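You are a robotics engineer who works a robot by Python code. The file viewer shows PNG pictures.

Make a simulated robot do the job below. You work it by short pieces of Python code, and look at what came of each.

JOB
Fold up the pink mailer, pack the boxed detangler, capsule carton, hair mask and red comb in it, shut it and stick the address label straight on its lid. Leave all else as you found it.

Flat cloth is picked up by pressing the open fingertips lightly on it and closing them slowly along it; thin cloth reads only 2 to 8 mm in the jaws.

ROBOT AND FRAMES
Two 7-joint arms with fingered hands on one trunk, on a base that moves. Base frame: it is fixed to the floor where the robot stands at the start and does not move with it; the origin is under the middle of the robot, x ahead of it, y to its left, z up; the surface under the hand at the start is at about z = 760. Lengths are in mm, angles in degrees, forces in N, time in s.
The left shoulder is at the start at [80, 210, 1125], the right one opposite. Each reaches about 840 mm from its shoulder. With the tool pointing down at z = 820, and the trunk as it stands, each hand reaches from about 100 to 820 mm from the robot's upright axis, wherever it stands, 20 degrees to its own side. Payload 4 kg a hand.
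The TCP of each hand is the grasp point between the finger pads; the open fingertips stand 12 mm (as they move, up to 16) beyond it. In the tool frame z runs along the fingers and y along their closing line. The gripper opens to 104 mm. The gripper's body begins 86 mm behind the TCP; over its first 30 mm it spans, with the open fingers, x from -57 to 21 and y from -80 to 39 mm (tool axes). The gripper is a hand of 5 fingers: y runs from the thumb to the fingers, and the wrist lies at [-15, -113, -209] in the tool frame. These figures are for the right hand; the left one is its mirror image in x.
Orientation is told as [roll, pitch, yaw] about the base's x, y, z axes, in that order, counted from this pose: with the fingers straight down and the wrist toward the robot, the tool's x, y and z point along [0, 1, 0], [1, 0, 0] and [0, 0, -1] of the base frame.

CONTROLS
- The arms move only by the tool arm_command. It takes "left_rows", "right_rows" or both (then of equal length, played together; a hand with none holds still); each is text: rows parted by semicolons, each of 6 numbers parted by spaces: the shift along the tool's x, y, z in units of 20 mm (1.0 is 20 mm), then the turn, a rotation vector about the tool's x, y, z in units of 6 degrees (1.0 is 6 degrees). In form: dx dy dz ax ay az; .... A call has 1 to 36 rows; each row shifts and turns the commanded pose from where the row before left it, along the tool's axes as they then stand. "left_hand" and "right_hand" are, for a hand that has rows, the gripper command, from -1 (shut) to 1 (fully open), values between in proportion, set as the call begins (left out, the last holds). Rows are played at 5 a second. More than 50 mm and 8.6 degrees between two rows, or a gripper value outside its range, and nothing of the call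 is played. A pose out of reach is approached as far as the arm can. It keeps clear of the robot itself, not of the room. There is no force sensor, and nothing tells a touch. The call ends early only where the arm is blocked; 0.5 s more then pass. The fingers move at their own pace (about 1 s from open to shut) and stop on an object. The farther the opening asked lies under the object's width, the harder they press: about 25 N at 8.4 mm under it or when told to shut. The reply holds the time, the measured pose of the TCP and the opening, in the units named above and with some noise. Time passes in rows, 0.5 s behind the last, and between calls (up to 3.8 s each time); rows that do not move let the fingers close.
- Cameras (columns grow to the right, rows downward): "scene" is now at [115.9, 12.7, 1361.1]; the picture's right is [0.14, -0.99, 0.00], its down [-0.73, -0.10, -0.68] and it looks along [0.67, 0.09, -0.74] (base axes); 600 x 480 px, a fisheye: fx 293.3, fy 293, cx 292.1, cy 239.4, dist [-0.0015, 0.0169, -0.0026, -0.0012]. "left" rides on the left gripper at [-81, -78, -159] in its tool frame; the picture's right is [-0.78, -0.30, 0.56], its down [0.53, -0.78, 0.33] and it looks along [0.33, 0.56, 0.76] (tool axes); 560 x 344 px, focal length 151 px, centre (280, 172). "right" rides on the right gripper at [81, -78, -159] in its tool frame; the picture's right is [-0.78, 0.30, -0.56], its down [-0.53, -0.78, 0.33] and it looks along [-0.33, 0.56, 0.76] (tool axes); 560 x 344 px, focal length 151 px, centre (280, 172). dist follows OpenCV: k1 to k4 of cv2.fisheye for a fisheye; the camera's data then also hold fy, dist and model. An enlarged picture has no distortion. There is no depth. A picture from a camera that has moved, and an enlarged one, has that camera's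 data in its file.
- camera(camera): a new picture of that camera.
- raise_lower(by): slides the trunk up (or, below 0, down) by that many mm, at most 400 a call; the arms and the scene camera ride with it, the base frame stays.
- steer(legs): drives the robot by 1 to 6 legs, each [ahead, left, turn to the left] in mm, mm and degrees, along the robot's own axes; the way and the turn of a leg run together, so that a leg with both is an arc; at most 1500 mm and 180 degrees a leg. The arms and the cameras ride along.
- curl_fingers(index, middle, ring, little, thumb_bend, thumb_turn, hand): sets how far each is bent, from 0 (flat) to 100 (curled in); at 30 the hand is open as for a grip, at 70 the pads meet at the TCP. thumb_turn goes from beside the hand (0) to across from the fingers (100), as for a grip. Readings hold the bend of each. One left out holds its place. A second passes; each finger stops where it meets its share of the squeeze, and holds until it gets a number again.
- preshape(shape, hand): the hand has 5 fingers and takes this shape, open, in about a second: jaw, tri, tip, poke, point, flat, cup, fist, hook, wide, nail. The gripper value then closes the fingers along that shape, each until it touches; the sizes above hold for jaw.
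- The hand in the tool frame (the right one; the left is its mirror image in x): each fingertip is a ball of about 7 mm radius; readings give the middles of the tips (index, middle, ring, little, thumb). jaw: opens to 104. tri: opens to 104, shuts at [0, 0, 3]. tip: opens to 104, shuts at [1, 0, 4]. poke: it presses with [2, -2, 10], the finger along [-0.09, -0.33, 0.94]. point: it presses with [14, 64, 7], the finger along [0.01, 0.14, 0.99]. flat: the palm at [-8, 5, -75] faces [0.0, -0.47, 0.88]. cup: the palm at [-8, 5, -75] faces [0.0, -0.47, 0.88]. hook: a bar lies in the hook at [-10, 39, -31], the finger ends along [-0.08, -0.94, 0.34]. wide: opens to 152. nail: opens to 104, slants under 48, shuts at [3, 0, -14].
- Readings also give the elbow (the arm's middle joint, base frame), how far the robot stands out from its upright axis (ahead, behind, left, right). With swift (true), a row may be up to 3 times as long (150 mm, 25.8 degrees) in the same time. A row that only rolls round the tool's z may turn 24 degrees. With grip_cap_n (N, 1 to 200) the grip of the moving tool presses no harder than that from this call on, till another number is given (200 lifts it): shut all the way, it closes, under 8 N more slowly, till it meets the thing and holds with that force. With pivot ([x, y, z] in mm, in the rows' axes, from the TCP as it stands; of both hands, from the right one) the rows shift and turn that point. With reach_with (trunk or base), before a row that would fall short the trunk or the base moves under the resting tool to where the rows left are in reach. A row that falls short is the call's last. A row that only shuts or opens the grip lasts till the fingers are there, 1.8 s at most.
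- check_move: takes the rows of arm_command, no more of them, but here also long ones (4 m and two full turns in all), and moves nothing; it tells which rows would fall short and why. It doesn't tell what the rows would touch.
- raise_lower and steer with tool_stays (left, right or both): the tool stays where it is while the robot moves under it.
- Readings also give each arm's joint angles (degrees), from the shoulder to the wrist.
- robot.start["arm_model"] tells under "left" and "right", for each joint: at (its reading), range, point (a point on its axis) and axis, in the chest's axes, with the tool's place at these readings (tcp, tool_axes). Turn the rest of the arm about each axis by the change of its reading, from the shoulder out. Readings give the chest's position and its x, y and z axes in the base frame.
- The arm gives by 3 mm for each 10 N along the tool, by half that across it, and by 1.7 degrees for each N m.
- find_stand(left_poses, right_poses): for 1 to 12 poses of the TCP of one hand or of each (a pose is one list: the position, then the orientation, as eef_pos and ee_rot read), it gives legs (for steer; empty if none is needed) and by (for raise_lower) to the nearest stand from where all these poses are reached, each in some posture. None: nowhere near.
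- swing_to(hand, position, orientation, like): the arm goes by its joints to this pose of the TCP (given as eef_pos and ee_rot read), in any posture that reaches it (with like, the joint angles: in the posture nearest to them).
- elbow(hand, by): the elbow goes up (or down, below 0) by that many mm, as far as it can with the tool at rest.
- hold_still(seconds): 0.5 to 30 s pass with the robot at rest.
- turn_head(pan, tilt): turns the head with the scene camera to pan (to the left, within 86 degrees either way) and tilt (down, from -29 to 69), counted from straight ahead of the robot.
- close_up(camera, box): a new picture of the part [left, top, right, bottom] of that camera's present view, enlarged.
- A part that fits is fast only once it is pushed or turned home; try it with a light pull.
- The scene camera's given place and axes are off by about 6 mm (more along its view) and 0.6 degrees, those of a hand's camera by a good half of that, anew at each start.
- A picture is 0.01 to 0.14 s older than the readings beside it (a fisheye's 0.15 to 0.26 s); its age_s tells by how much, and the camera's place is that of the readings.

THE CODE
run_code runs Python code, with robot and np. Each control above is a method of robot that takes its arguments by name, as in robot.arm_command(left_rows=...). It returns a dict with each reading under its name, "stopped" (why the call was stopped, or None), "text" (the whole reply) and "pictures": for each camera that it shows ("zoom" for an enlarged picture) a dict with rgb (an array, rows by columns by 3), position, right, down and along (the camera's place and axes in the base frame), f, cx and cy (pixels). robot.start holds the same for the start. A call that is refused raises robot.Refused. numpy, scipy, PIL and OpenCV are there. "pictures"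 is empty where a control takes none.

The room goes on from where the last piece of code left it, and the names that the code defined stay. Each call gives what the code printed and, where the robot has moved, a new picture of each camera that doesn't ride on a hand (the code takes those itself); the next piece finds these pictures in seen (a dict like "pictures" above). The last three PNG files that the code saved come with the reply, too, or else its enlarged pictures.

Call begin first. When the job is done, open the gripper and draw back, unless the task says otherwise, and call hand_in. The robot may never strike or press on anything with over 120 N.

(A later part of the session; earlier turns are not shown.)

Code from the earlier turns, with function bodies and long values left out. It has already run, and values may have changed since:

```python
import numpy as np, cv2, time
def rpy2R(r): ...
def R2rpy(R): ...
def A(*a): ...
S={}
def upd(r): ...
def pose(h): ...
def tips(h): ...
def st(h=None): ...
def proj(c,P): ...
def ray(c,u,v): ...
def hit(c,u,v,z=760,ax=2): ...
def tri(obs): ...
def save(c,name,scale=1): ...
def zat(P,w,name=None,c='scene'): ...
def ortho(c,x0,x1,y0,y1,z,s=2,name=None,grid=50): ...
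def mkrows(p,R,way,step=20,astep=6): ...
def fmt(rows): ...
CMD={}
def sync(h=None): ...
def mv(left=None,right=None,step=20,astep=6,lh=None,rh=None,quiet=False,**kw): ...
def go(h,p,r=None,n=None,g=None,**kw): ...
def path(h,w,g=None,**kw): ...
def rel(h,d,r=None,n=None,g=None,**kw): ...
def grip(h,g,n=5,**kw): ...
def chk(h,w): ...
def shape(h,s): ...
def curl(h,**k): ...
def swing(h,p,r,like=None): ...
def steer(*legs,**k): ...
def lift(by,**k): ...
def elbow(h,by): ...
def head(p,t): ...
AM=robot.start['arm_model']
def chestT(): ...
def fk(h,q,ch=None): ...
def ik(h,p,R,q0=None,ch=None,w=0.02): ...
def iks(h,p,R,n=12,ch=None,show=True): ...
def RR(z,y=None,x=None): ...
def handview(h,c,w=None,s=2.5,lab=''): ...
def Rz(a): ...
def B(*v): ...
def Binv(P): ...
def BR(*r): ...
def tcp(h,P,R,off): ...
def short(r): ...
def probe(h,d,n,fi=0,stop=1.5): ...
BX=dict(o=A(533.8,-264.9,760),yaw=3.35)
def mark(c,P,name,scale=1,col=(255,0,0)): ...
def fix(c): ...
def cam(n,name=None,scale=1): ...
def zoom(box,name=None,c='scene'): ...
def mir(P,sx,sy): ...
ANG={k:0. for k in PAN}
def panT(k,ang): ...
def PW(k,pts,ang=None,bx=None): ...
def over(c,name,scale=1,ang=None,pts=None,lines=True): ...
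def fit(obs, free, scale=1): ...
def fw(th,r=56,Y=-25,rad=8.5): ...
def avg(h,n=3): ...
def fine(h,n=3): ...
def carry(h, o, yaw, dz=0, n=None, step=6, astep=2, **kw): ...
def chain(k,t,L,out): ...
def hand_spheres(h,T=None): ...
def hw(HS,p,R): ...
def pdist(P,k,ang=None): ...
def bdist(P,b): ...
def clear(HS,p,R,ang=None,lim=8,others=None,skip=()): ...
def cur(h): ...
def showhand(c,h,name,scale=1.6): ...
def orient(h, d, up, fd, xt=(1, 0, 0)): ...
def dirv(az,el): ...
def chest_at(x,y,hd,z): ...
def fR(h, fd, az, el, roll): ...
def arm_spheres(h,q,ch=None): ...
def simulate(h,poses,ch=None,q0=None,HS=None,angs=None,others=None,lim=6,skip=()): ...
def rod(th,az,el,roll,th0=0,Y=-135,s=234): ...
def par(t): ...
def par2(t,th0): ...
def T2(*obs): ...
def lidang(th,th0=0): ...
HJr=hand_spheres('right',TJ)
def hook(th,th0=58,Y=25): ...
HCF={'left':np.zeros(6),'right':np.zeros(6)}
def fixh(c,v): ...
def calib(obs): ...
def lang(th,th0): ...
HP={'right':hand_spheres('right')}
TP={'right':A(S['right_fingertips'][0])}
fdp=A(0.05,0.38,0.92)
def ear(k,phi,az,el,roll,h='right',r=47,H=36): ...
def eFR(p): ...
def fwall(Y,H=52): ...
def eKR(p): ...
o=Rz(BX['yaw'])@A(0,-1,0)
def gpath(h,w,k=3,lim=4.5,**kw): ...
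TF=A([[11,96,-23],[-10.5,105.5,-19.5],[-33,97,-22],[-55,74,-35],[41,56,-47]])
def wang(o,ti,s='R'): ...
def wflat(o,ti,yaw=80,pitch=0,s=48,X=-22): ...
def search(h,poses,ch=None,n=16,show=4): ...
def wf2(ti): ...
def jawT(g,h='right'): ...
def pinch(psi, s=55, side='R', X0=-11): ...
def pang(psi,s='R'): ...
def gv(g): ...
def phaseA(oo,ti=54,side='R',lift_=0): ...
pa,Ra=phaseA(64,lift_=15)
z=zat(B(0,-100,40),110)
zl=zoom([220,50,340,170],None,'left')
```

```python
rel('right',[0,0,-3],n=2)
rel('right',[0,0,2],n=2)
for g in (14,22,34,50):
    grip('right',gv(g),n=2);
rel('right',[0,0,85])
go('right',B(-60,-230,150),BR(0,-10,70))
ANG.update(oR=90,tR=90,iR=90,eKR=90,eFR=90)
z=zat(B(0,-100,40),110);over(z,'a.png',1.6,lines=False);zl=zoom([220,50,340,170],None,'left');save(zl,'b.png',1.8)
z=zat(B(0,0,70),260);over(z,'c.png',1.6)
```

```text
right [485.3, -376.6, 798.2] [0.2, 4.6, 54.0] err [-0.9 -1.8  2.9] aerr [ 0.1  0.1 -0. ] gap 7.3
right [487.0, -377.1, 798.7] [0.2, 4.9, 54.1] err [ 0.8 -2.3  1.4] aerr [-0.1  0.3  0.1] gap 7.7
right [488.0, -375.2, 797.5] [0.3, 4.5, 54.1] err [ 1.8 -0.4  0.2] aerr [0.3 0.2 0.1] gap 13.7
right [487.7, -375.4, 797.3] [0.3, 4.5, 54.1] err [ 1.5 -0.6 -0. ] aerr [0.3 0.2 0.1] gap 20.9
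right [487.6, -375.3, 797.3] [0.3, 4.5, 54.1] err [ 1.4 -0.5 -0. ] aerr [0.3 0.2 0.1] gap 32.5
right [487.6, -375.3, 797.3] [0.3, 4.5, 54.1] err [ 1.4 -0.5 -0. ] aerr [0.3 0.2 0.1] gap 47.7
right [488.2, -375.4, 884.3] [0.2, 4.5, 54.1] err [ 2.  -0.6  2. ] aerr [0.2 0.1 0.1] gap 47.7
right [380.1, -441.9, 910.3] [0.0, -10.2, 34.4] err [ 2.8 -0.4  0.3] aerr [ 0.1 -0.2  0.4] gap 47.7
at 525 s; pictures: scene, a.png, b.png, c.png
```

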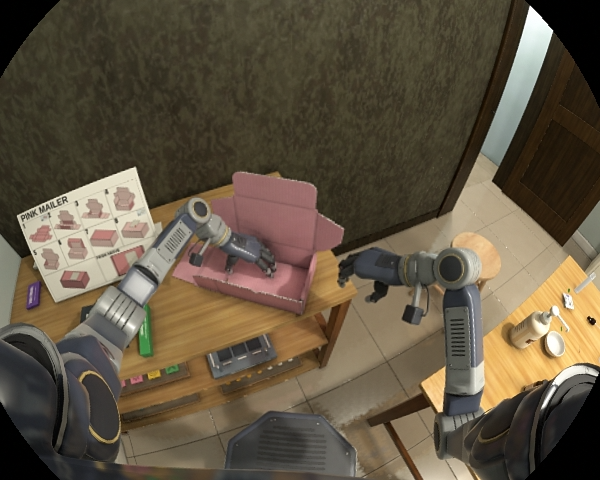

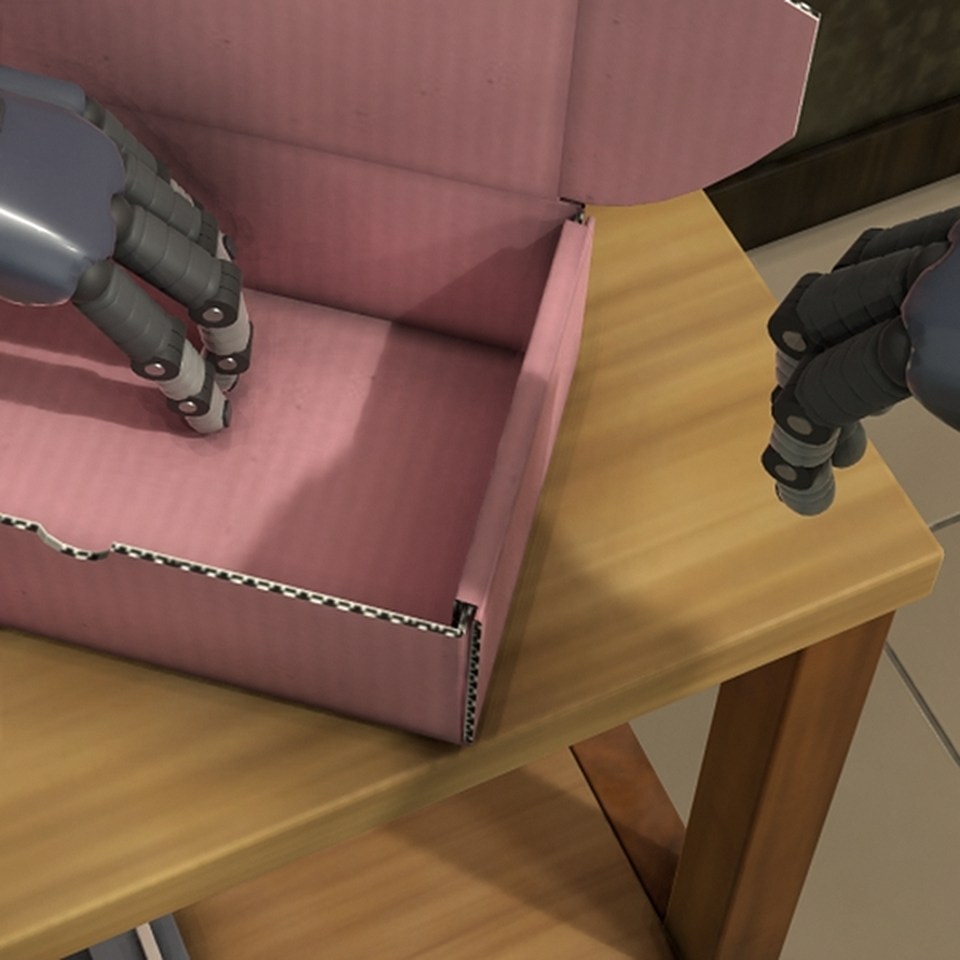

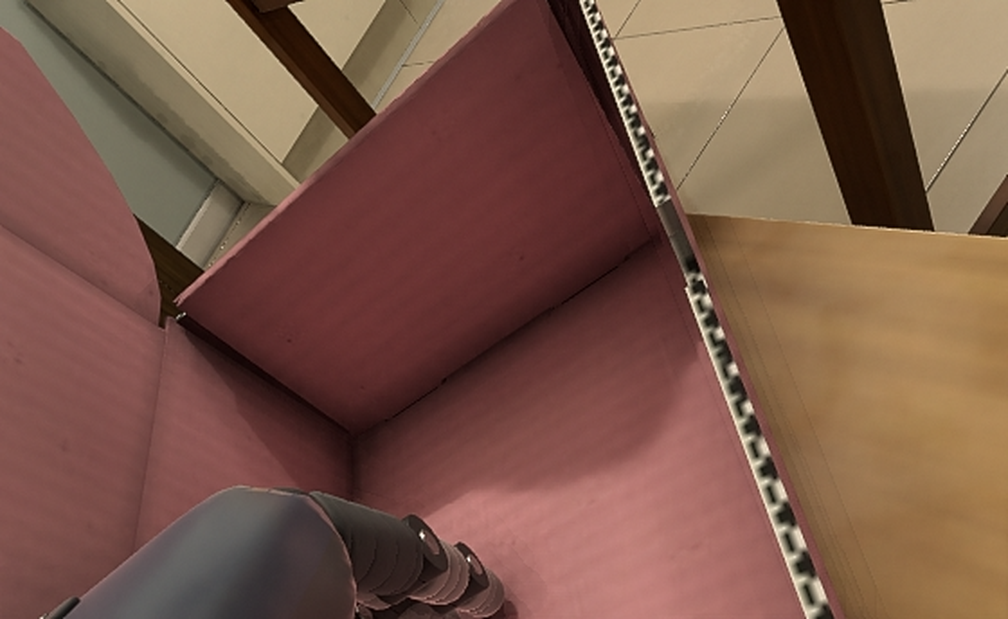

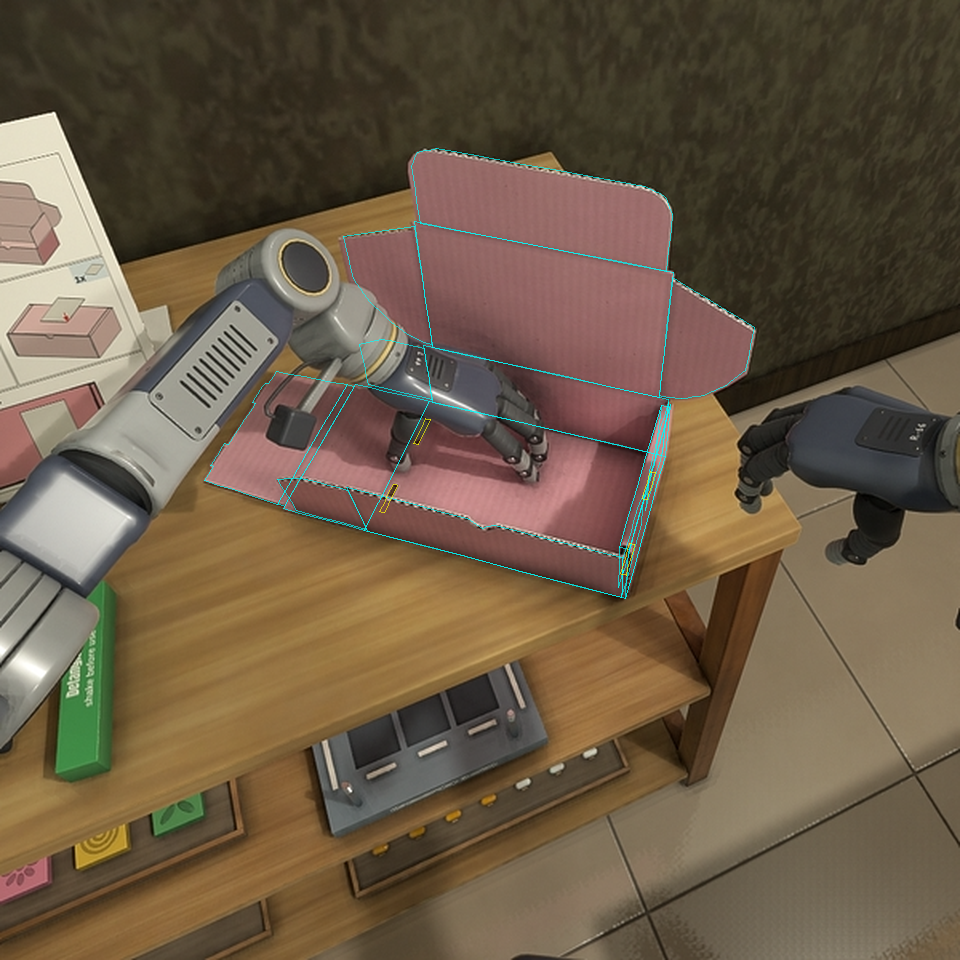

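```python
ANG.update(K=85,lid=0,F=86.5)
MX=A(-1,1,1)
TP['left']=TP['right']*MX;HP['left']=hand_spheres('left',A([[14.5,63.2,-0.1],[-9.4,-7,-56.9],[-25.3,-10.2,-62.7],[-37.3,-9,-66.9],[17.1,31.6,-26.7]])*MX)
HFl=hand_spheres('left',TF*MX)
def eFL(p): return ear('eFL',p,-np.interp(p,[0,130],[62,100]),-40,0,h='left',H=np.interp(p,[0,90],[29,42]),r=52)
def eKL(p): return ear('eKL',p,-np.interp(p,[0,130],[108,72]),-36,np.interp(p,[0,90],[15,0]),h='left',H=np.interp(p,[0,90],[27,42]),r=52)
def wflatL(o_,ti,yaw=80,pitch=-8,s=48,X=-22):
    R=BR(0,pitch,-yaw);P=PW('iL',[(X,202+s,-9)],wang(o_,ti,'L'))[0];return P-R@(TF[1]*MX),R
def best(h,poses,ch,seeds):
    rg=A(AM[h]['range']);bm=(-999,None)
    for q in seeds:
        m=999;q0=None
        for k,(p,R) in enumerate(poses):
            q,e=ik(h,p,R,q,ch,0.005 if k==0 else 0.02)
            if k==0:q0=q
            m=min(m,np.minimum(q-rg[:,0],rg[:,1]-q).min()-e)
            if m<bm[0]: break
        if m>bm[0]: bm=(m,q0)
    return bm
SEED=[[0,30,0,70,0,-70,0],[40,25,-41,72,80,-79,-85],[-10,45,-50,50,75,-70,-70],[70,60,-110,75,-60,50,90]]
save_bx=dict(o=BX['o'].copy(),yaw=BX['yaw'])
t0=time.time()
for yaw,cen in [(32,(545,-245))]:
    BX.update(o=A(*cen,760),yaw=yaw);print('tip',B(-22,250,0).round(0),'corner',B(66,280,0).round(0),B(-73,116,0).round(0))
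    for st_ in [(100,-230,10,1180),(100,-230,25,1180),(50,-240,25,1200),(0,-240,25,1200),(40,-240,35,1200),(60,-240,5,1200)]:
        ch=chest_at(*st_)
        print(st_,'hold78 %.0f'%best('right',[(B(8,-25,5),BR(0,-1.5,78))],ch,SEED)[0],'hold60 %.0f'%best('right',[(B(0,-25,5),BR(0,-1.5,60))],ch,SEED)[0],
          'eFL %.0f'%best('left',[eFL(a) for a in(-15,60,128)],ch,SEED)[0],'eKL %.0f'%best('left',[eKL(a) for a in(-15,60,128)],ch,SEED)[0],
          'wing %.0f'%best('left',[wflatL(*a) for a in((-10,0),(45,8),(90,60))],ch,SEED)[0],'pinch %.0f'%best('left',[pinch(a,side='L')[:2] for a in(-40,30,90)],ch,SEED)[0])
BX.update(save_bx);print(time.time()-t0)
```

```text
tip [394. -45. 760.] corner [453.  27. 760.] [ 422. -185.  760.]
(100, -230, 10, 1180) hold78 40 hold60 35 eFL 13 eKL 28 wing 17 pinch 32
(100, -230, 25, 1180) hold78 33 hold60 27 eFL 26 eKL 34 wing 17 pinch 40
(50, -240, 25, 1200) hold78 37 hold60 32 eFL 37 eKL 13 wing 21 pinch 47
(0, -240, 25, 1200) hold78 42 hold60 38 eFL 42 eKL -17 wing 28 pinch 52
(40, -240, 35, 1200) hold78 32 hold60 25 eFL 43 eKL -18 wing 29 pinch 52
(60, -240, 5, 1200) hold78 44 hold60 40 eFL 19 eKL 29 wing 18 pinch 35
26.872860193252563
at 525 s; pictures: none, as the robot has not moved
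```

```python
rel('left',[0,0,130],step=20)
shape('left','poke');shape('right','point');upd(robot.hold_still(seconds=1))
HK=hand_spheres('left');tk=A(S['left_fingertips'][0]);print(tk)
piv=A(545,-290,760);Rk=rpy2R([0,0,-85]);pk=piv+A(0,0,7)-Rk@tk
def rot_state(a): return dict(o=piv+Rz(a)@(save_bx['o']-piv),yaw=save_bx['yaw']+a)
def pusher(a):
    old=dict(BX);BX.update(rot_state(a));P=PW('F',[(-73-30,-98,-8.5)])[0];BX.update(old)
    R=fR('right',fdp,np.interp(a,[0,72],[0,45]),-42,0);return P-R@TP['right'],R
OK_=hw(HK,pk,Rk)
for a in (0,24,48,72):
    pr=pusher(a);BX.update(rot_state(a));print(a,clear(HK,pk,Rk,None,12,skip=('base','table')),clear(HP['right'],*pr,None,15,OK_));BX.update(o=save_bx['o'].copy(),yaw=save_bx['yaw'])
simulate('right',[pusher(a) for a in(-8,24,48,72)],None,S['right_joint angles'])
simulate('left',[(pk,Rk)],None,S['left_joint angles'])
```

```text
left [595.0, -250.8, 896.3] [0.1, -1.4, -114.0] err [-0.6  0.7  2.3] aerr [ 0.1 -0.1 -0. ] gap 95.3
[-2.2 -0.2  3.2]
0 [] ['F-idxT 0', 'eFR-idx1 8', 'oR-idx1 12', 'iR-idxT 11']
24 [] ['F-idxT 0', 'eFR-idx2 10', 'oR-idx2 13', 'iR-idxT 11']
48 [] ['F-idxT 1', 'eFR-idxT 10', 'oR-idxT 13', 'iR-idxT 11']
72 ['lid-wrist -21', 'T-wrist -21', 'wL-wrist -11'] ['F-idxT 0', 'eFR-idxT 10', 'oR-idxT 13', 'iR-idxT 11']
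0 e0 mg29 [35, -37, -40, 99, 31, -16, -63] elb [ -91. -225.  985.] wr [ 182. -322.  904.]  []
1 e0 mg49 [35, -17, -32, 95, 49, -41, -74] elb [ -44. -302.  932.] wr [ 220. -443.  904.]  []
2 e0 mg61 [33, 6, -33, 80, 63, -54, -79] elb [  15. -403.  914.] wr [ 286. -531.  904.]  []
3 e0 mg52 [21, 28, -30, 54, 79, -62, -90] elb [  97. -485.  942.] wr [ 375. -592.  904.]  []
0 e0 mg52 [37, 34, -61, 73, 55, -63, -46] elb [347.  44. 960.] wr [ 552. -176.  979.]  []
at 533 s; pictures: scene
```

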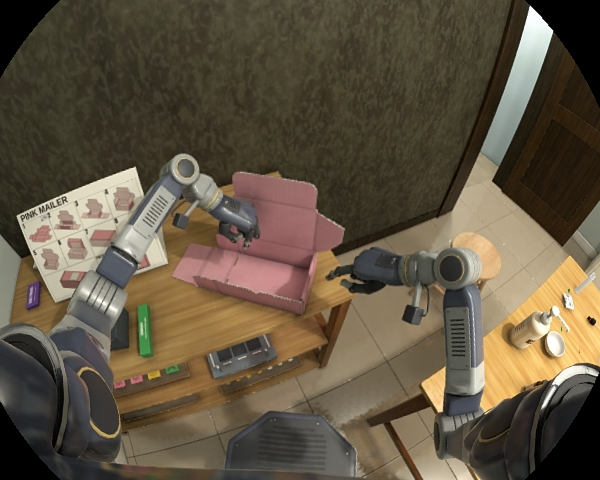

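```python
def pivp(a,dz=0):
    R=rpy2R([0,0,np.interp(a,[0,72],[-88,-38])]);return piv+A(0,0,7.5+dz)-R@tk,R
for a in (0,36,72):
    pr=pusher(a);BX.update(rot_state(a));print(a,clear(HK,*pivp(a),None,15,skip=('base','table')),clear(HP['right'],*pr,None,15,hw(HK,*pivp(a)))[-1]);BX.update(o=save_bx['o'].copy(),yaw=save_bx['yaw'])
path('left',[pivp(0,120),pivp(0,22)]);fine('left');go('left',*pivp(0),step=8)
p,R=pusher(-10)
path('right',[(p+A(-10,0,90),R),(p,R)],step=25)
def turn(a0,a1,n):
    aa=np.linspace(a0,a1,n+1)[1:]
    mv(left=[(*pivp(max(a,0)),1) for a in aa],right=[(*pusher(a),1) for a in aa])
turn(-10,30,14)
BX.update(rot_state(29));z=zat(B(0,60,50),300);over(z,'a.png',1.6);BX.update(o=save_bx['o'].copy(),yaw=save_bx['yaw'])
```

```text
0 [] iR-idxT 11
36 [] iR-idxT 11
72 [] iR-idxT 11
left [546.2, -290.8, 794.9] [0.0, -0.1, -87.9] err [-1.  -0.7  2.2] aerr [-0.1 -0.   0.1] gap 0.1
left [548.9, -290.1, 791.9] [0.0, -0.2, -87.9] err [ 1.7  0.  -0.8] aerr [-0.2 -0.   0.1] gap 0.1
left [549.0, -291.4, 772.5] [0.2, -0.4, -87.8] err [ 1.8 -1.3  1.8] aerr [-0.4 -0.2  0.2] gap 0.1
right [374.2, -314.3, 765.6] [-2.0, -25.6, -1.2] err [-0.5  0.6  1.6] aerr [ 0.1 -0.   0.1] gap 0.0
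left [550.3, -289.8, 774.9] [0.3, -0.3, -67.4] err [ 3.2 -0.5  4.2] aerr [-0.2 -0.4 -0.2] gap 0.1
right [414.9, -403.2, 766.3] [-2.1, -26.0, 17.9] err [-1.  -0.8  2.3] aerr [ 0.2 -0.4  0.4] gap 96.0
at 546 s; pictures: scene, a.png
```

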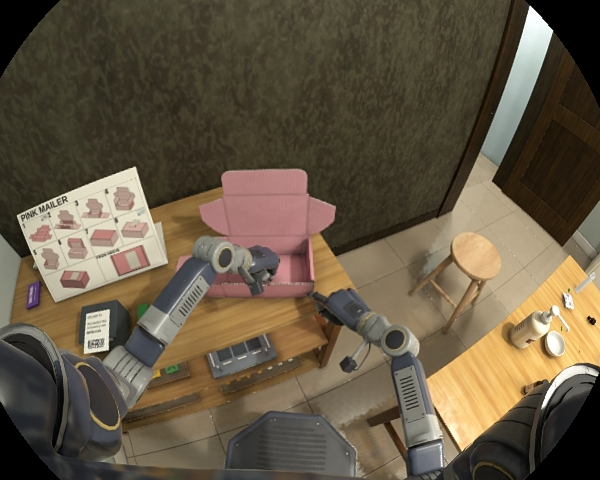

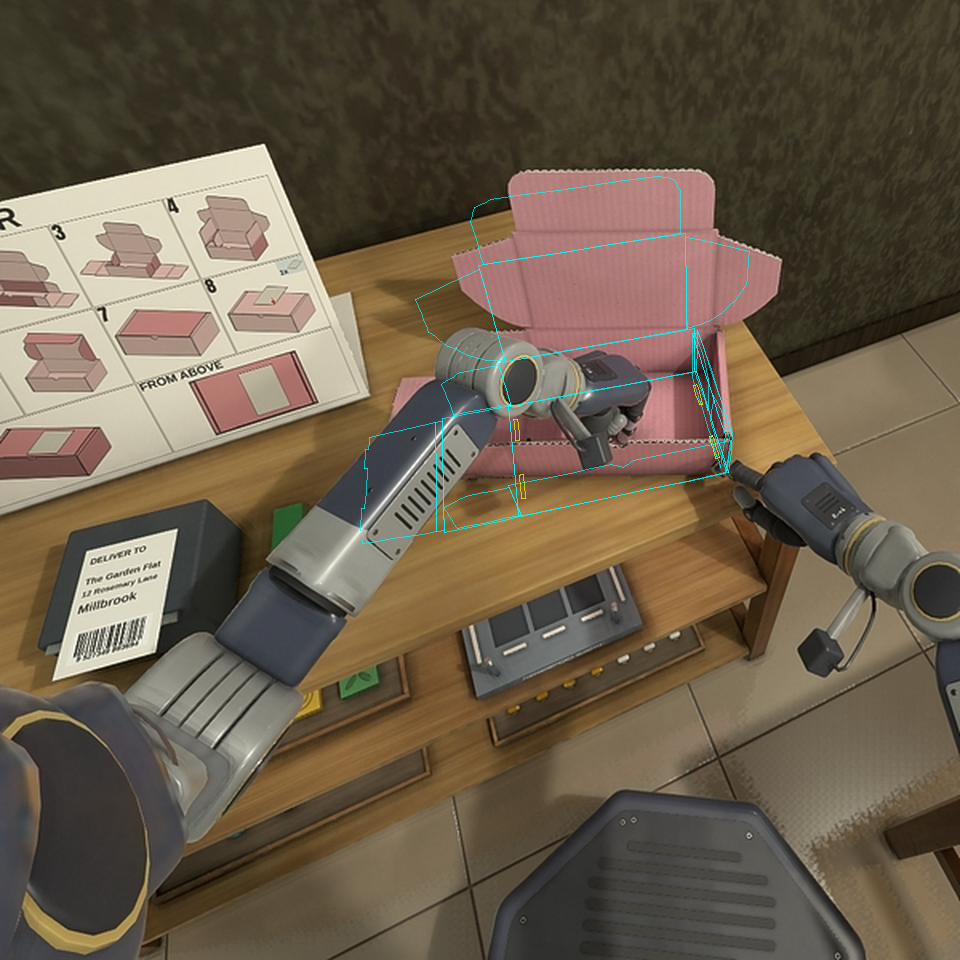

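```python
print(S['left_fingertips'],S['left_bend'],tips('left').round(1)[0])
fit([(z,'lid',(288,105),(514,235)),(z,'lid',(288,-105),(719,234)),(z,'wL',(257,173),(455,256)),(z,'wR',(257,-173),(779,257)),(z,'F',(-150,-113.5),(724,444)),(z,'iL',(66,277),(401,378)),(z,'tR',(70,-194.5),(724,334)),(z,'base',(-73,-116.5),(722,474))],['x','y','yaw','K','F'],1.6)
over(z,'a.png',1.6,pts=np.r_[tips('left'),tips('right')]);over(fixh(cam('left'),HCF['left']),'b.png',2);over(cam('right'),'c.png',2)
print(Binv(tips('left')).round(0),Binv(tips('right')[0]).round(0),PW('iL',[(66,277),(-66,277)]).round(0))
```

```text
[[-2.0, 3.0, 5.1], [9.1, -3.9, -47.4], [25.6, -7.0, -55.3], [37.1, -8.0, -60.7], [-5.8, -2.7, -41.1]] [70.0, 93.0, 95.0, 96.0, 100.0, 100.0] [ 549.6 -293.4  769.8]
{'x': 578.4, 'y': -299.1, 'yaw': -19.9, 'K': 85.4, 'F': 86.0} res [2.6 3.1 1.4 3.7 2.  2.1 2.5 3.5]
[[-29.  -4.  10.]
 [-26.   8.  62.]
 [-16.  22.  70.]
 [ -8.  30.  76.]
 [-36.  -3.  56.]] [ -83. -108.   33.] [[735. -61. 762.]
 [611. -16. 762.]]
at 546 s; pictures: a.png, b.png, c.png
```

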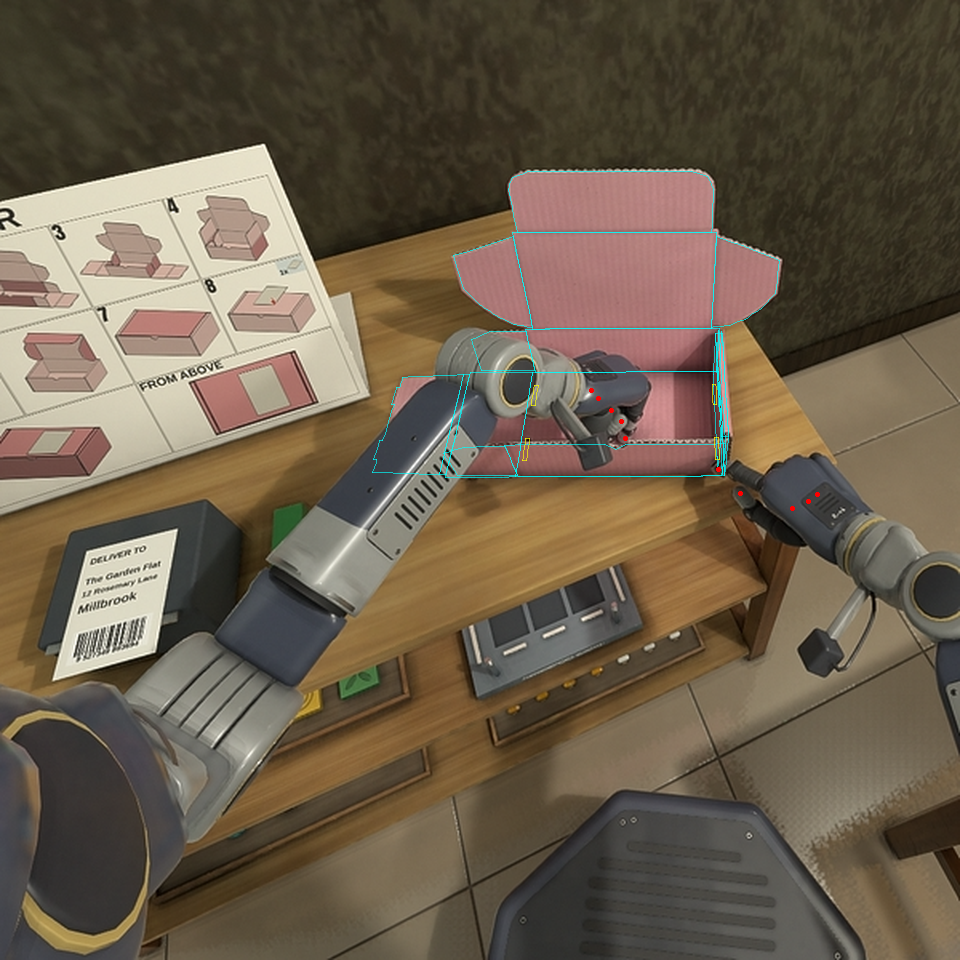

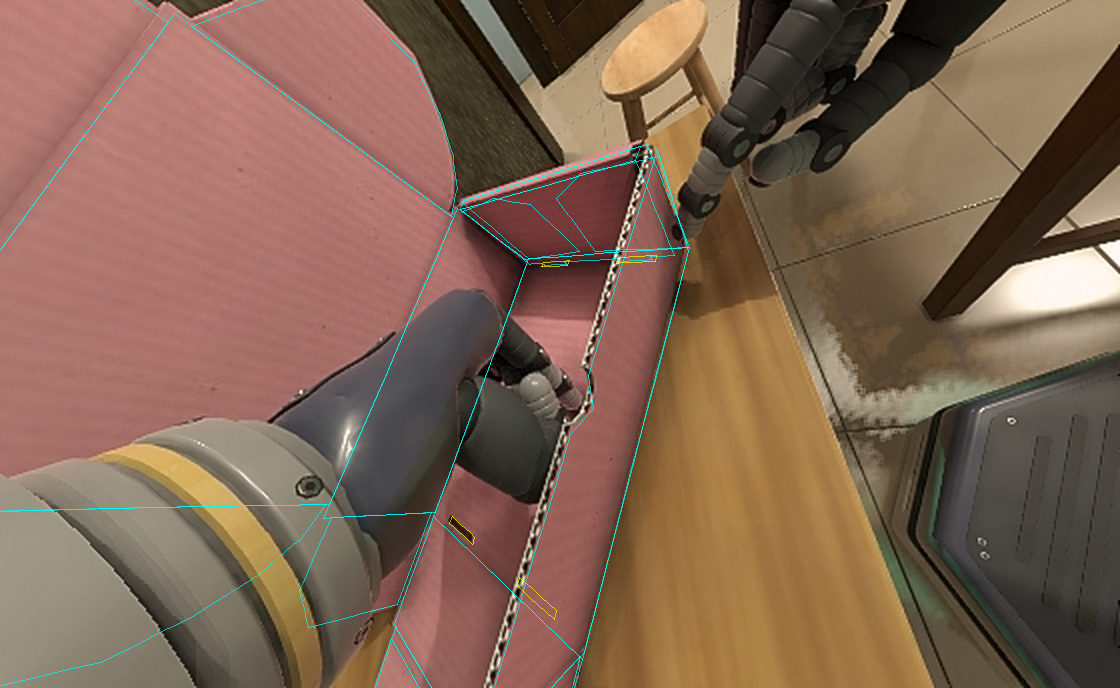

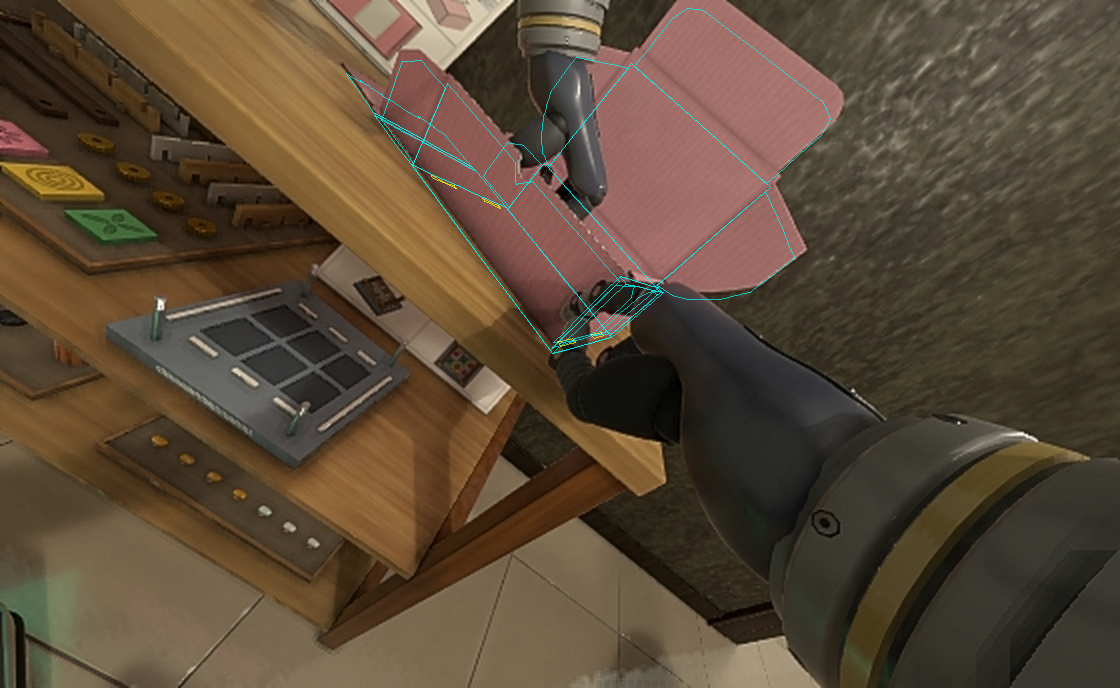

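```python
p,R=CMD['right'];path('right',[(p+A(-25,-10,0),None),(p+A(-50,-40,130),None)])
path('left',[(CMD['left'][0]+A(0,0,130),None),([430,-230,950],[0,0,-60])],step=25)
shape('left','jaw')
# world move to (50,-235), then turn
x,y,hd=S['robot x, y, heading'];d=Rz(-hd)@A(50-x,-235-y,0)
steer([0,0,20])
x,y,hd=S['robot x, y, heading'];d=Rz(-hd)@A(50-x,-235-y,0)
steer([d[0],d[1],0],[0,0,15-hd])
c=head(-15,50)
```

```text
right [367.1, -442.6, 894.3] [-2.0, -25.7, 17.5] err [ 1.2 -0.2  0.3] aerr [ 0.2 -0.1  0. ] gap 96.0
left [431.0, -223.4, 948.7] [0.1, -0.4, -59.9] err [ 1.   6.6 -1.3] aerr [-0.3 -0.3  0.1] gap 0.1
left [427.9, -84.3, 950.7] [0.1, -0.2, -39.9] gap 97.2 q [54.5, 25.6, -68.4, 128.2, 32.6, -95.8, 0.8] elb [199.9, 144.8, 939.9]
right [443.5, -311.2, 894.7] [-2.0, -25.8, 37.6] gap 96.0 q [-20.2, -11.9, 27.2, 118.1, 51.3, -62.8, -52.2] elb [18.7, -389.4, 924.2]
t 553.6 stopped None base [30.7, -163.1, -5.0] chest [37.4, -162.2, 1215.3]
left [396.3, -22.0, 948.6] [0.1, -0.2, -19.8] gap 97.2 q [54.5, 25.6, -68.4, 128.2, 32.6, -95.7, 0.8] elb [102.0, 114.3, 943.6]
right [489.8, -231.7, 894.0] [-2.1, -25.7, 57.9] gap 96.0 q [-20.2, -11.9, 27.1, 118.1, 51.3, -62.8, -52.2] elb [116.6, -452.4, 926.5]
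t 555.9 stopped None base [53.6, -231.9, 15.1] chest [54.9, -230.7, 1215.0]
at 557 s; pictures: scene
```

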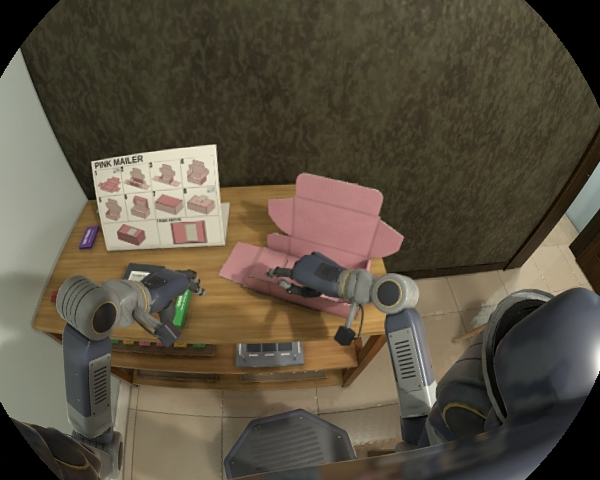

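```python
go('right',[380,-430,900],[0,-25,25],step=25)
z=zat(B(0,40,70),280);over(z,'a.png',1.6)
```

```text
right [377.7, -429.0, 900.3] [-0.1, -25.2, 25.1] err [-2.3  1.   0.3] aerr [ 0.  -0.2  0.1] gap 96.0
at 562 s; pictures: scene, a.png
```

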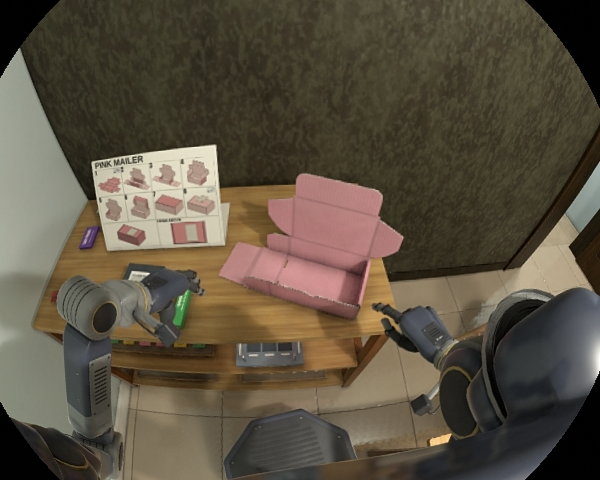

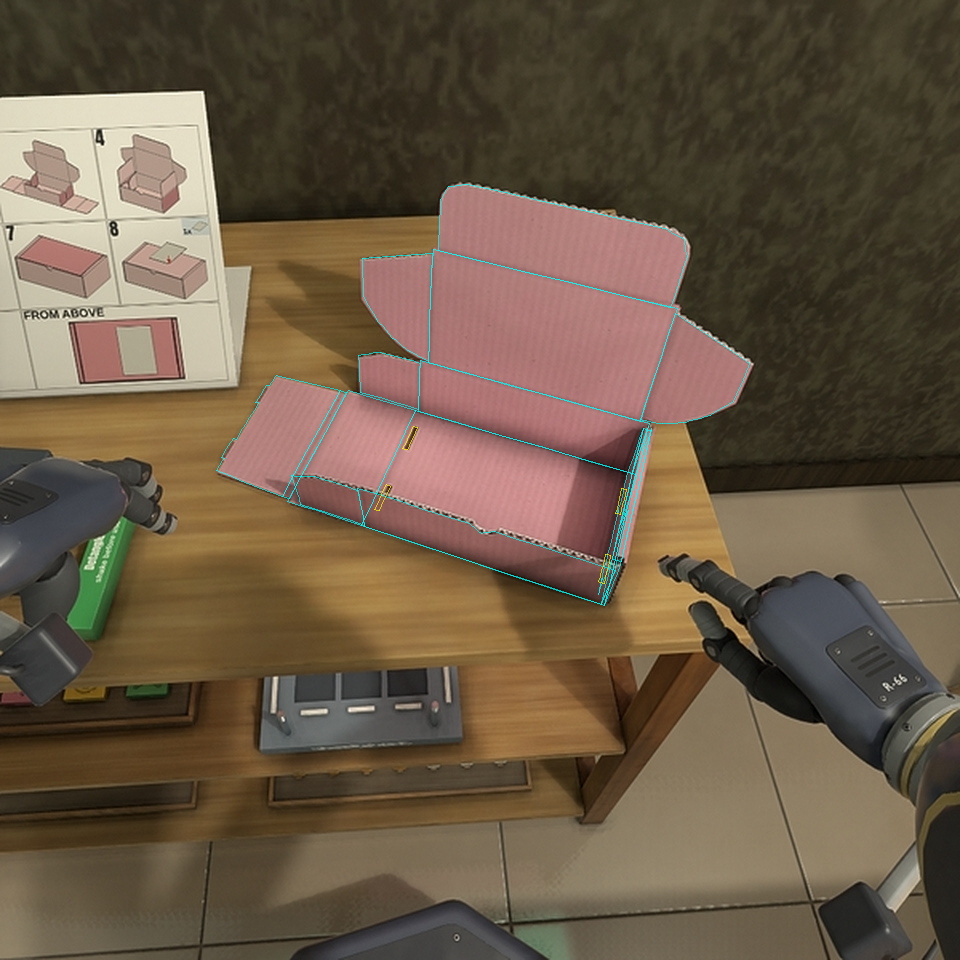

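```python
b0=dict(o=BX['o'].copy(),yaw=BX['yaw'])
def bstate(s):
    return dict(o=A(np.interp(s,[0,.5,1],[b0['o'][0],556,550]),np.interp(s,[0,.5,1],[b0['o'][1],-292,-255]),760),yaw=b0['yaw']+(36-b0['yaw'])*s)
def two(s,back=0):
    old=dict(BX);BX.update(bstate(s))
    L=(PW('F',[(-73-50,68)])[0],BR(0,0,0))
    P=PW('F',[(-73-30,-92,-8.5-back)])[0];R=fR('right',fdp,np.interp(s,[0,1],[15,55]),-42,0);Rr=(P-R@TP['right'],R)
    wing=PW('iL',[(66,281),(0,281),(-66,281)]);BX.update(old);return L,Rr,wing
for s in np.linspace(0,1,7):
    L,Rr,wing=two(s);print(round(s,2),'card %.0f'%np.linalg.norm(wing[:,:2]-A(715,-21),axis=1).min(),'maxy %.0f'%wing[:,1].max(),end='; ')
print()
HJ40=hand_spheres('left',jawT(40,'left'))
simulate('left',[two(s)[0] for s in (0,.5,1)],None,S['left_joint angles'])
simulate('right',[two(s)[1] for s in (0,.5,1)],None,S['right_joint angles'])
L,Rr,_=two(0,15)
mv(left=[(L[0]+A(0,0,90),L[1])],right=[(Rr[0]+A(0,0,60),Rr[1])],lh=-0.2,step=25);fine('left')
mv(left=[L],right=[Rr])
grip('left',-1,n=5,grip_cap_n=15)
mv(left=[(*two(0)[0],2)]+[(*two(s)[0],1) for s in np.linspace(0,.5,15)[1:]],right=[(*two(0)[1],2)]+[(*two(s)[1],1) for s in np.linspace(0,.5,15)[1:]])
BX.update(bstate(.5));z=zat(B(0,40,70),280);over(z,'a.png',1.6)
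```

```text
0.0 card 42 maxy -12; 0.17 card 30 maxy -8; 0.33 card 80 maxy -12; 0.5 card 134 maxy -5; 0.67 card 184 maxy 8; 0.83 card 233 maxy 13; 1.0 card 279 maxy 11; 
0 e0 mg51 [4, 36, -66, 81, 16, -64, 30] elb [232.  66. 970.] wr [ 428. -157. 1021.]  []
1 e0 mg30 [-10, 31, -65, 86, -6, -85, 67] elb [221.  24. 955.] wr [ 356. -237. 1021.]  []
2 e0 mg11 [-27, 35, -57, 77, -8, -104, 96] elb [240. -24. 965.] wr [ 348. -300. 1021.]  []
0 e0 mg20 [21, -46, 5, 109, 86, -20, -95] elb [ -42. -390. 1021.] wr [ 231. -438.  904.]  []
1 e0 mg36 [4, -30, 35, 100, 84, -54, -92] elb [  21. -434.  965.] wr [ 290. -552.  904.]  []
2 e0 mg26 [13, 1, 42, 83, 62, -89, -98] elb [ 176. -400.  916.] wr [ 406. -593.  904.]  []
left [531.5, -209.8, 904.2] [0.1, -0.2, -19.8] err [ 1.9 -0.6  2.8] aerr [ 0.  -0.2  0.1] gap 41.2
right [402.1, -379.1, 822.3] [-2.2, -25.4, 13.5] err [-0.3  0.8 -0.6] aerr [-0.1  0.2 -0.3] gap 96.0
left [529.4, -208.6, 900.0] [-0.1, 0.3, -19.7] err [-0.2  0.6 -1.4] aerr [0.  0.3 0.2] gap 41.2
left [527.1, -209.6, 810.4] [-0.1, 0.3, -19.7] err [-2.5 -0.4 -1. ] aerr [0.  0.3 0.2] gap 41.2
right [401.3, -376.8, 762.5] [-2.2, -25.3, 13.6] err [-1.1  3.1 -0.4] aerr [-0.1  0.3 -0.2] gap 96.0
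left [528.4, -210.3, 808.4] [-0.2, 0.3, -19.7] err [-1.2 -1.1 -3. ] aerr [-0.1  0.3  0.2] gap 0.1
left [469.3, -236.4, 809.2] [-0.1, 0.1, 8.0] err [-1.5 -1.  -2.2] aerr [-0.1  0.1 -0.1] gap 0.1
right [445.5, -437.7, 763.9] [-1.5, -25.7, 33.3] err [-1.2  1.  -0.1] aerr [ 0.5  0.2 -0.2] gap 96.0
at 577 s; pictures: scene, a.png
```

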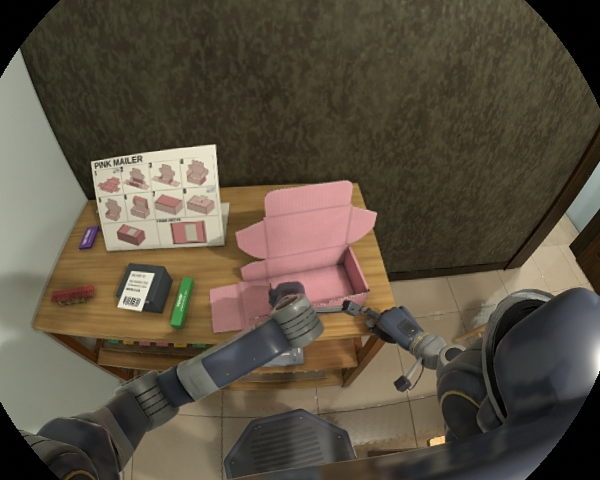

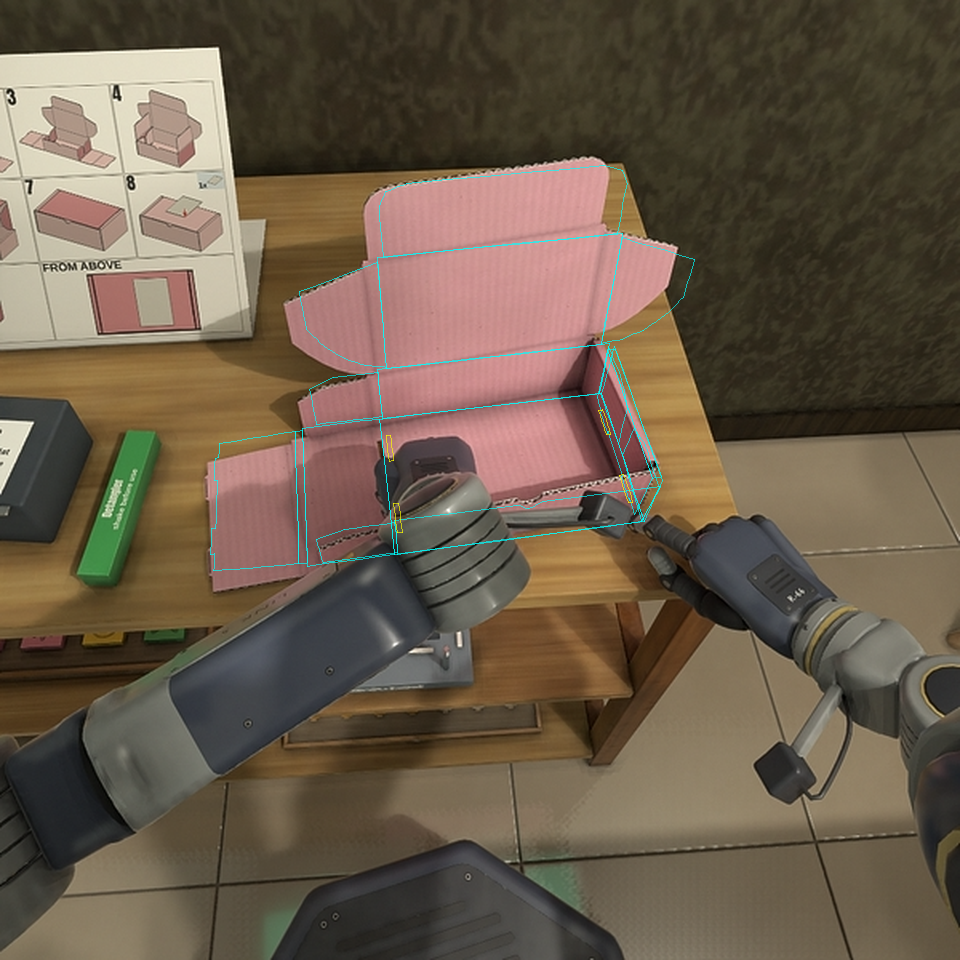

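```python
ss=np.linspace(.5,.97,15)[1:]
mv(left=[(*two(s)[0],1) for s in ss],right=[(*two(s)[1],1) for s in ss])
BX.update(bstate(.97))
grip('left',-0.2,n=4)
mv(left=[(CMD['left'][0]+A(0,0,90),None),(A(400,-20,960),rpy2R([0,0,-10]))],right=[(two(.97,25)[1][0],None),(two(.97,35)[1][0]+A(0,0,110),None)],step=25)
shape('right','jaw');shape('left','point')
z=zat(B(0,60,70),280);over(z,'a.png',1.6)
```

```text
left [446.3, -243.5, 809.5] [0.3, 0.0, 34.2] err [-2.6  0.7 -1.9] aerr [ 0.2  0.2 -0.1] gap 0.1
right [510.0, -432.4, 763.9] [-2.0, -26.0, 52.6] err [ 0.   2.1 -0.1] aerr [ 0.4 -0.2  0.1] gap 96.0
left [446.5, -243.4, 809.6] [0.3, 0.0, 34.3] err [-2.4  0.8 -1.8] aerr [ 0.2  0.2 -0. ] gap 40.6
left [396.5, -19.8, 960.8] [-0.2, 0.1, -9.9] err [-3.5  0.2  0.8] aerr [-0.2  0.1  0.1] gap 40.6
right [481.2, -450.3, 870.9] [-2.0, -25.8, 52.4] err [ 0.   3.9 -0.6] aerr [ 0.2 -0.  -0.1] gap 96.0
at 589 s; pictures: scene, a.png
```

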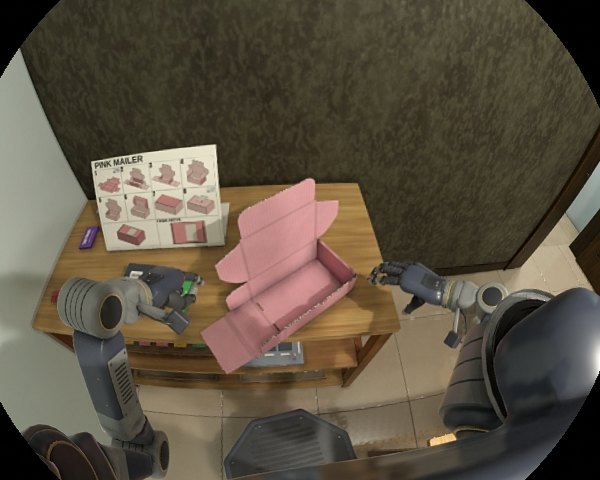

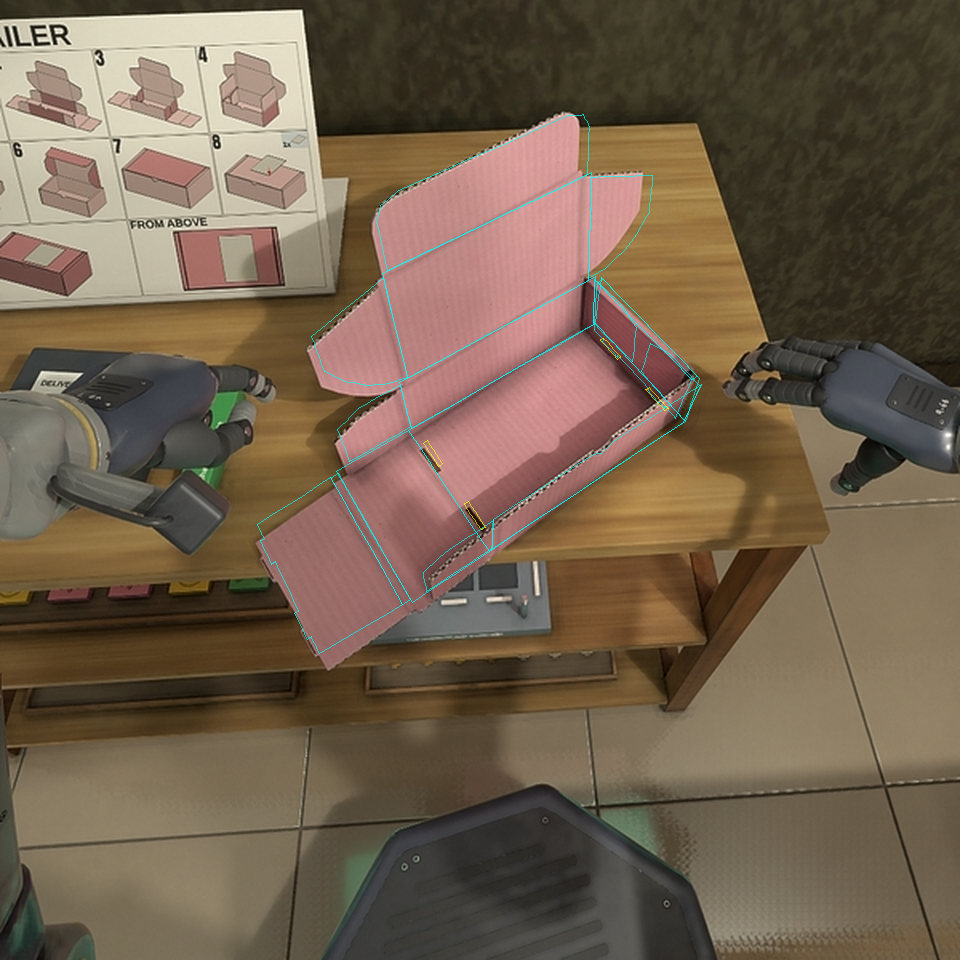

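```python
fit([(z,'base',(52.5,109.5),(422,447)),(z,'base',(23,109.5),(439,474)),(z,'base',(-23,109.5),(467,508)),(z,'iL',(66,277),(257,542)),(z,'iL',(-66,277),(329,670)),(z,'lid',(288,-105),(577,171)),(z,'wL',(257,173),(308,347)),(z,'wR',(257,-173),(642,173)),(z,'eFL',(-132,180),(430,581)),(z,'eKL',(131.5,180),(336,440)),(z,'F',(-150,-113.5),(692,375))],['x','y','yaw','K','F'],1.6)
Rh=BR(0,-1.5,78);ph_=B(9,-20,3);OR_=hw(HJr,ph_,Rh)
simulate('right',[(ph_+A(0,0,135),Rh),(ph_,Rh)],None,S['right_joint angles'],HJr,lim=12,skip=('table','base'))
def eKL(p): return ear('eKL',p,-np.interp(p,[0,130],[108,72]),-40,np.interp(p,[0,90],[15,0]),h='left',H=np.interp(p,[0,90],[27,42]),r=52)
oL=Rz(BX['yaw'])@A(0,1,0)
ph=[-18,0,30,60,90,129]
simulate('left',[eFL(p) for p in ph],None,S['left_joint angles'],HP['left'],[{'eFL':max(p,0)} for p in ph],others=OR_,lim=12)
p,R=eKL(-14)
simulate('left',[(p+oL*40+A(0,0,25),R)]+[eKL(p) for p in ph],None,S['left_joint angles'],HP['left'],[{}]+[{'eKL':max(p,0),'eFL':90} for p in ph],others=OR_,lim=25,skip=('oL','tL','iL','base','table'))
```

```text
{'x': 549.4, 'y': -254.2, 'yaw': 37.6, 'K': 85.3, 'F': 88.5} res [2.3 2.3 0.6 0.2 0.7 2.3 1.3 3.  2.3 1.5 1.8]
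0 e0 mg2 [21, 42, -20, 71, 55, -113, -85] elb [ 370. -438.  979.] wr [ 634. -365. 1104.] [] []
1 e0 mg19 [21, 35, -23, 55, 50, -96, -101] elb [ 342. -437.  959.] wr [ 634. -365.  969.] ['K-litT 4'] []
0 e0 mg29 [-26, -37, -9, 105, 7, -3, -16] elb [-119.   31.  989.] wr [149. -67. 894.] [] []
1 e0 mg30 [-31, -36, -4, 105, 9, -4, -14] elb [-111.   46.  985.] wr [159. -53. 895.] ['eFL-idxT 1'] []
2 e0 mg30 [-68, -36, 23, 103, 22, -5, -10] elb [-47. 139. 984.] wr [203.  -6. 900.] ['eFL-idxT 1'] []
3 e0 mg7 [-100, -44, 42, 99, 31, -2, -2] elb [  43.  209. 1011.] wr [255.  24. 905.] ['eFL-idxT 1'] []
4 e0 mg10 [-97, -30, 59, 92, 87, -28, -72] elb [ 35. 148. 962.] wr [309.  36. 909.] ['eFL-idxT 1'] []
5 e9 mg2 [-105, -7, 90, 84, 71, -58, -84] elb [ 55.  26. 917.] wr [356.  28. 908.] ['eFL-idxT 1'] []
0 e0 mg26 [24, 23, -10, 60, 68, -89, -87] elb [150.  56. 932.] wr [411. 203. 915.] ['eKL-idxT 21', 'disp-palm 7', 'disp-wrist 20', 'det-mid1 23', 'det-ring1 23'] []
1 e0 mg33 [17, 25, -11, 52, 70, -82, -89] elb [167.  54. 936.] wr [439. 172. 890.] ['eKL-idxT 16', 'eKL-thumbT 24', 'disp-wrist -9', 'disp-palm 18', 'det-lit1 11', 'det-ring1 16', 'det-thumb0 23'] ['disp-fore 14']
2 e0 mg32 [18, 22, -11, 57, 69, -83, -88] elb [151.  46. 930.] wr [424. 167. 891.] ['eKL-idxT 1', 'eKL-thumbT 19', 'disp-wrist 5', 'disp-palm 24', 'det-lit1 17', 'det-ring1 22'] []
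3 e0 mg37 [19, 11, -11, 72, 67, -78, -86] elb [103.  15. 917.] wr [377. 136. 898.] ['eKL-idxT 1'] []
4 e0 mg45 [17, 2, -12, 83, 65, -70, -84] elb [ 64. -11. 915.] wr [345.  95. 905.] ['eKL-idxT 1'] []
5 e0 mg57 [15, -4, -15, 89, 62, -58, -81] elb [ 37. -24. 918.] wr [328.  51. 912.] ['eKL-idxT 1'] []
6 e0 mg56 [12, -7, -23, 91, 53, -39, -67] elb [ 21. -27. 920.] wr [321.  -8. 912.] ['eFL-thumbT 16', 'eKL-idxT 1', 'wL-lit0 25'] []
at 589 s; pictures: none, as the robot has not moved
```

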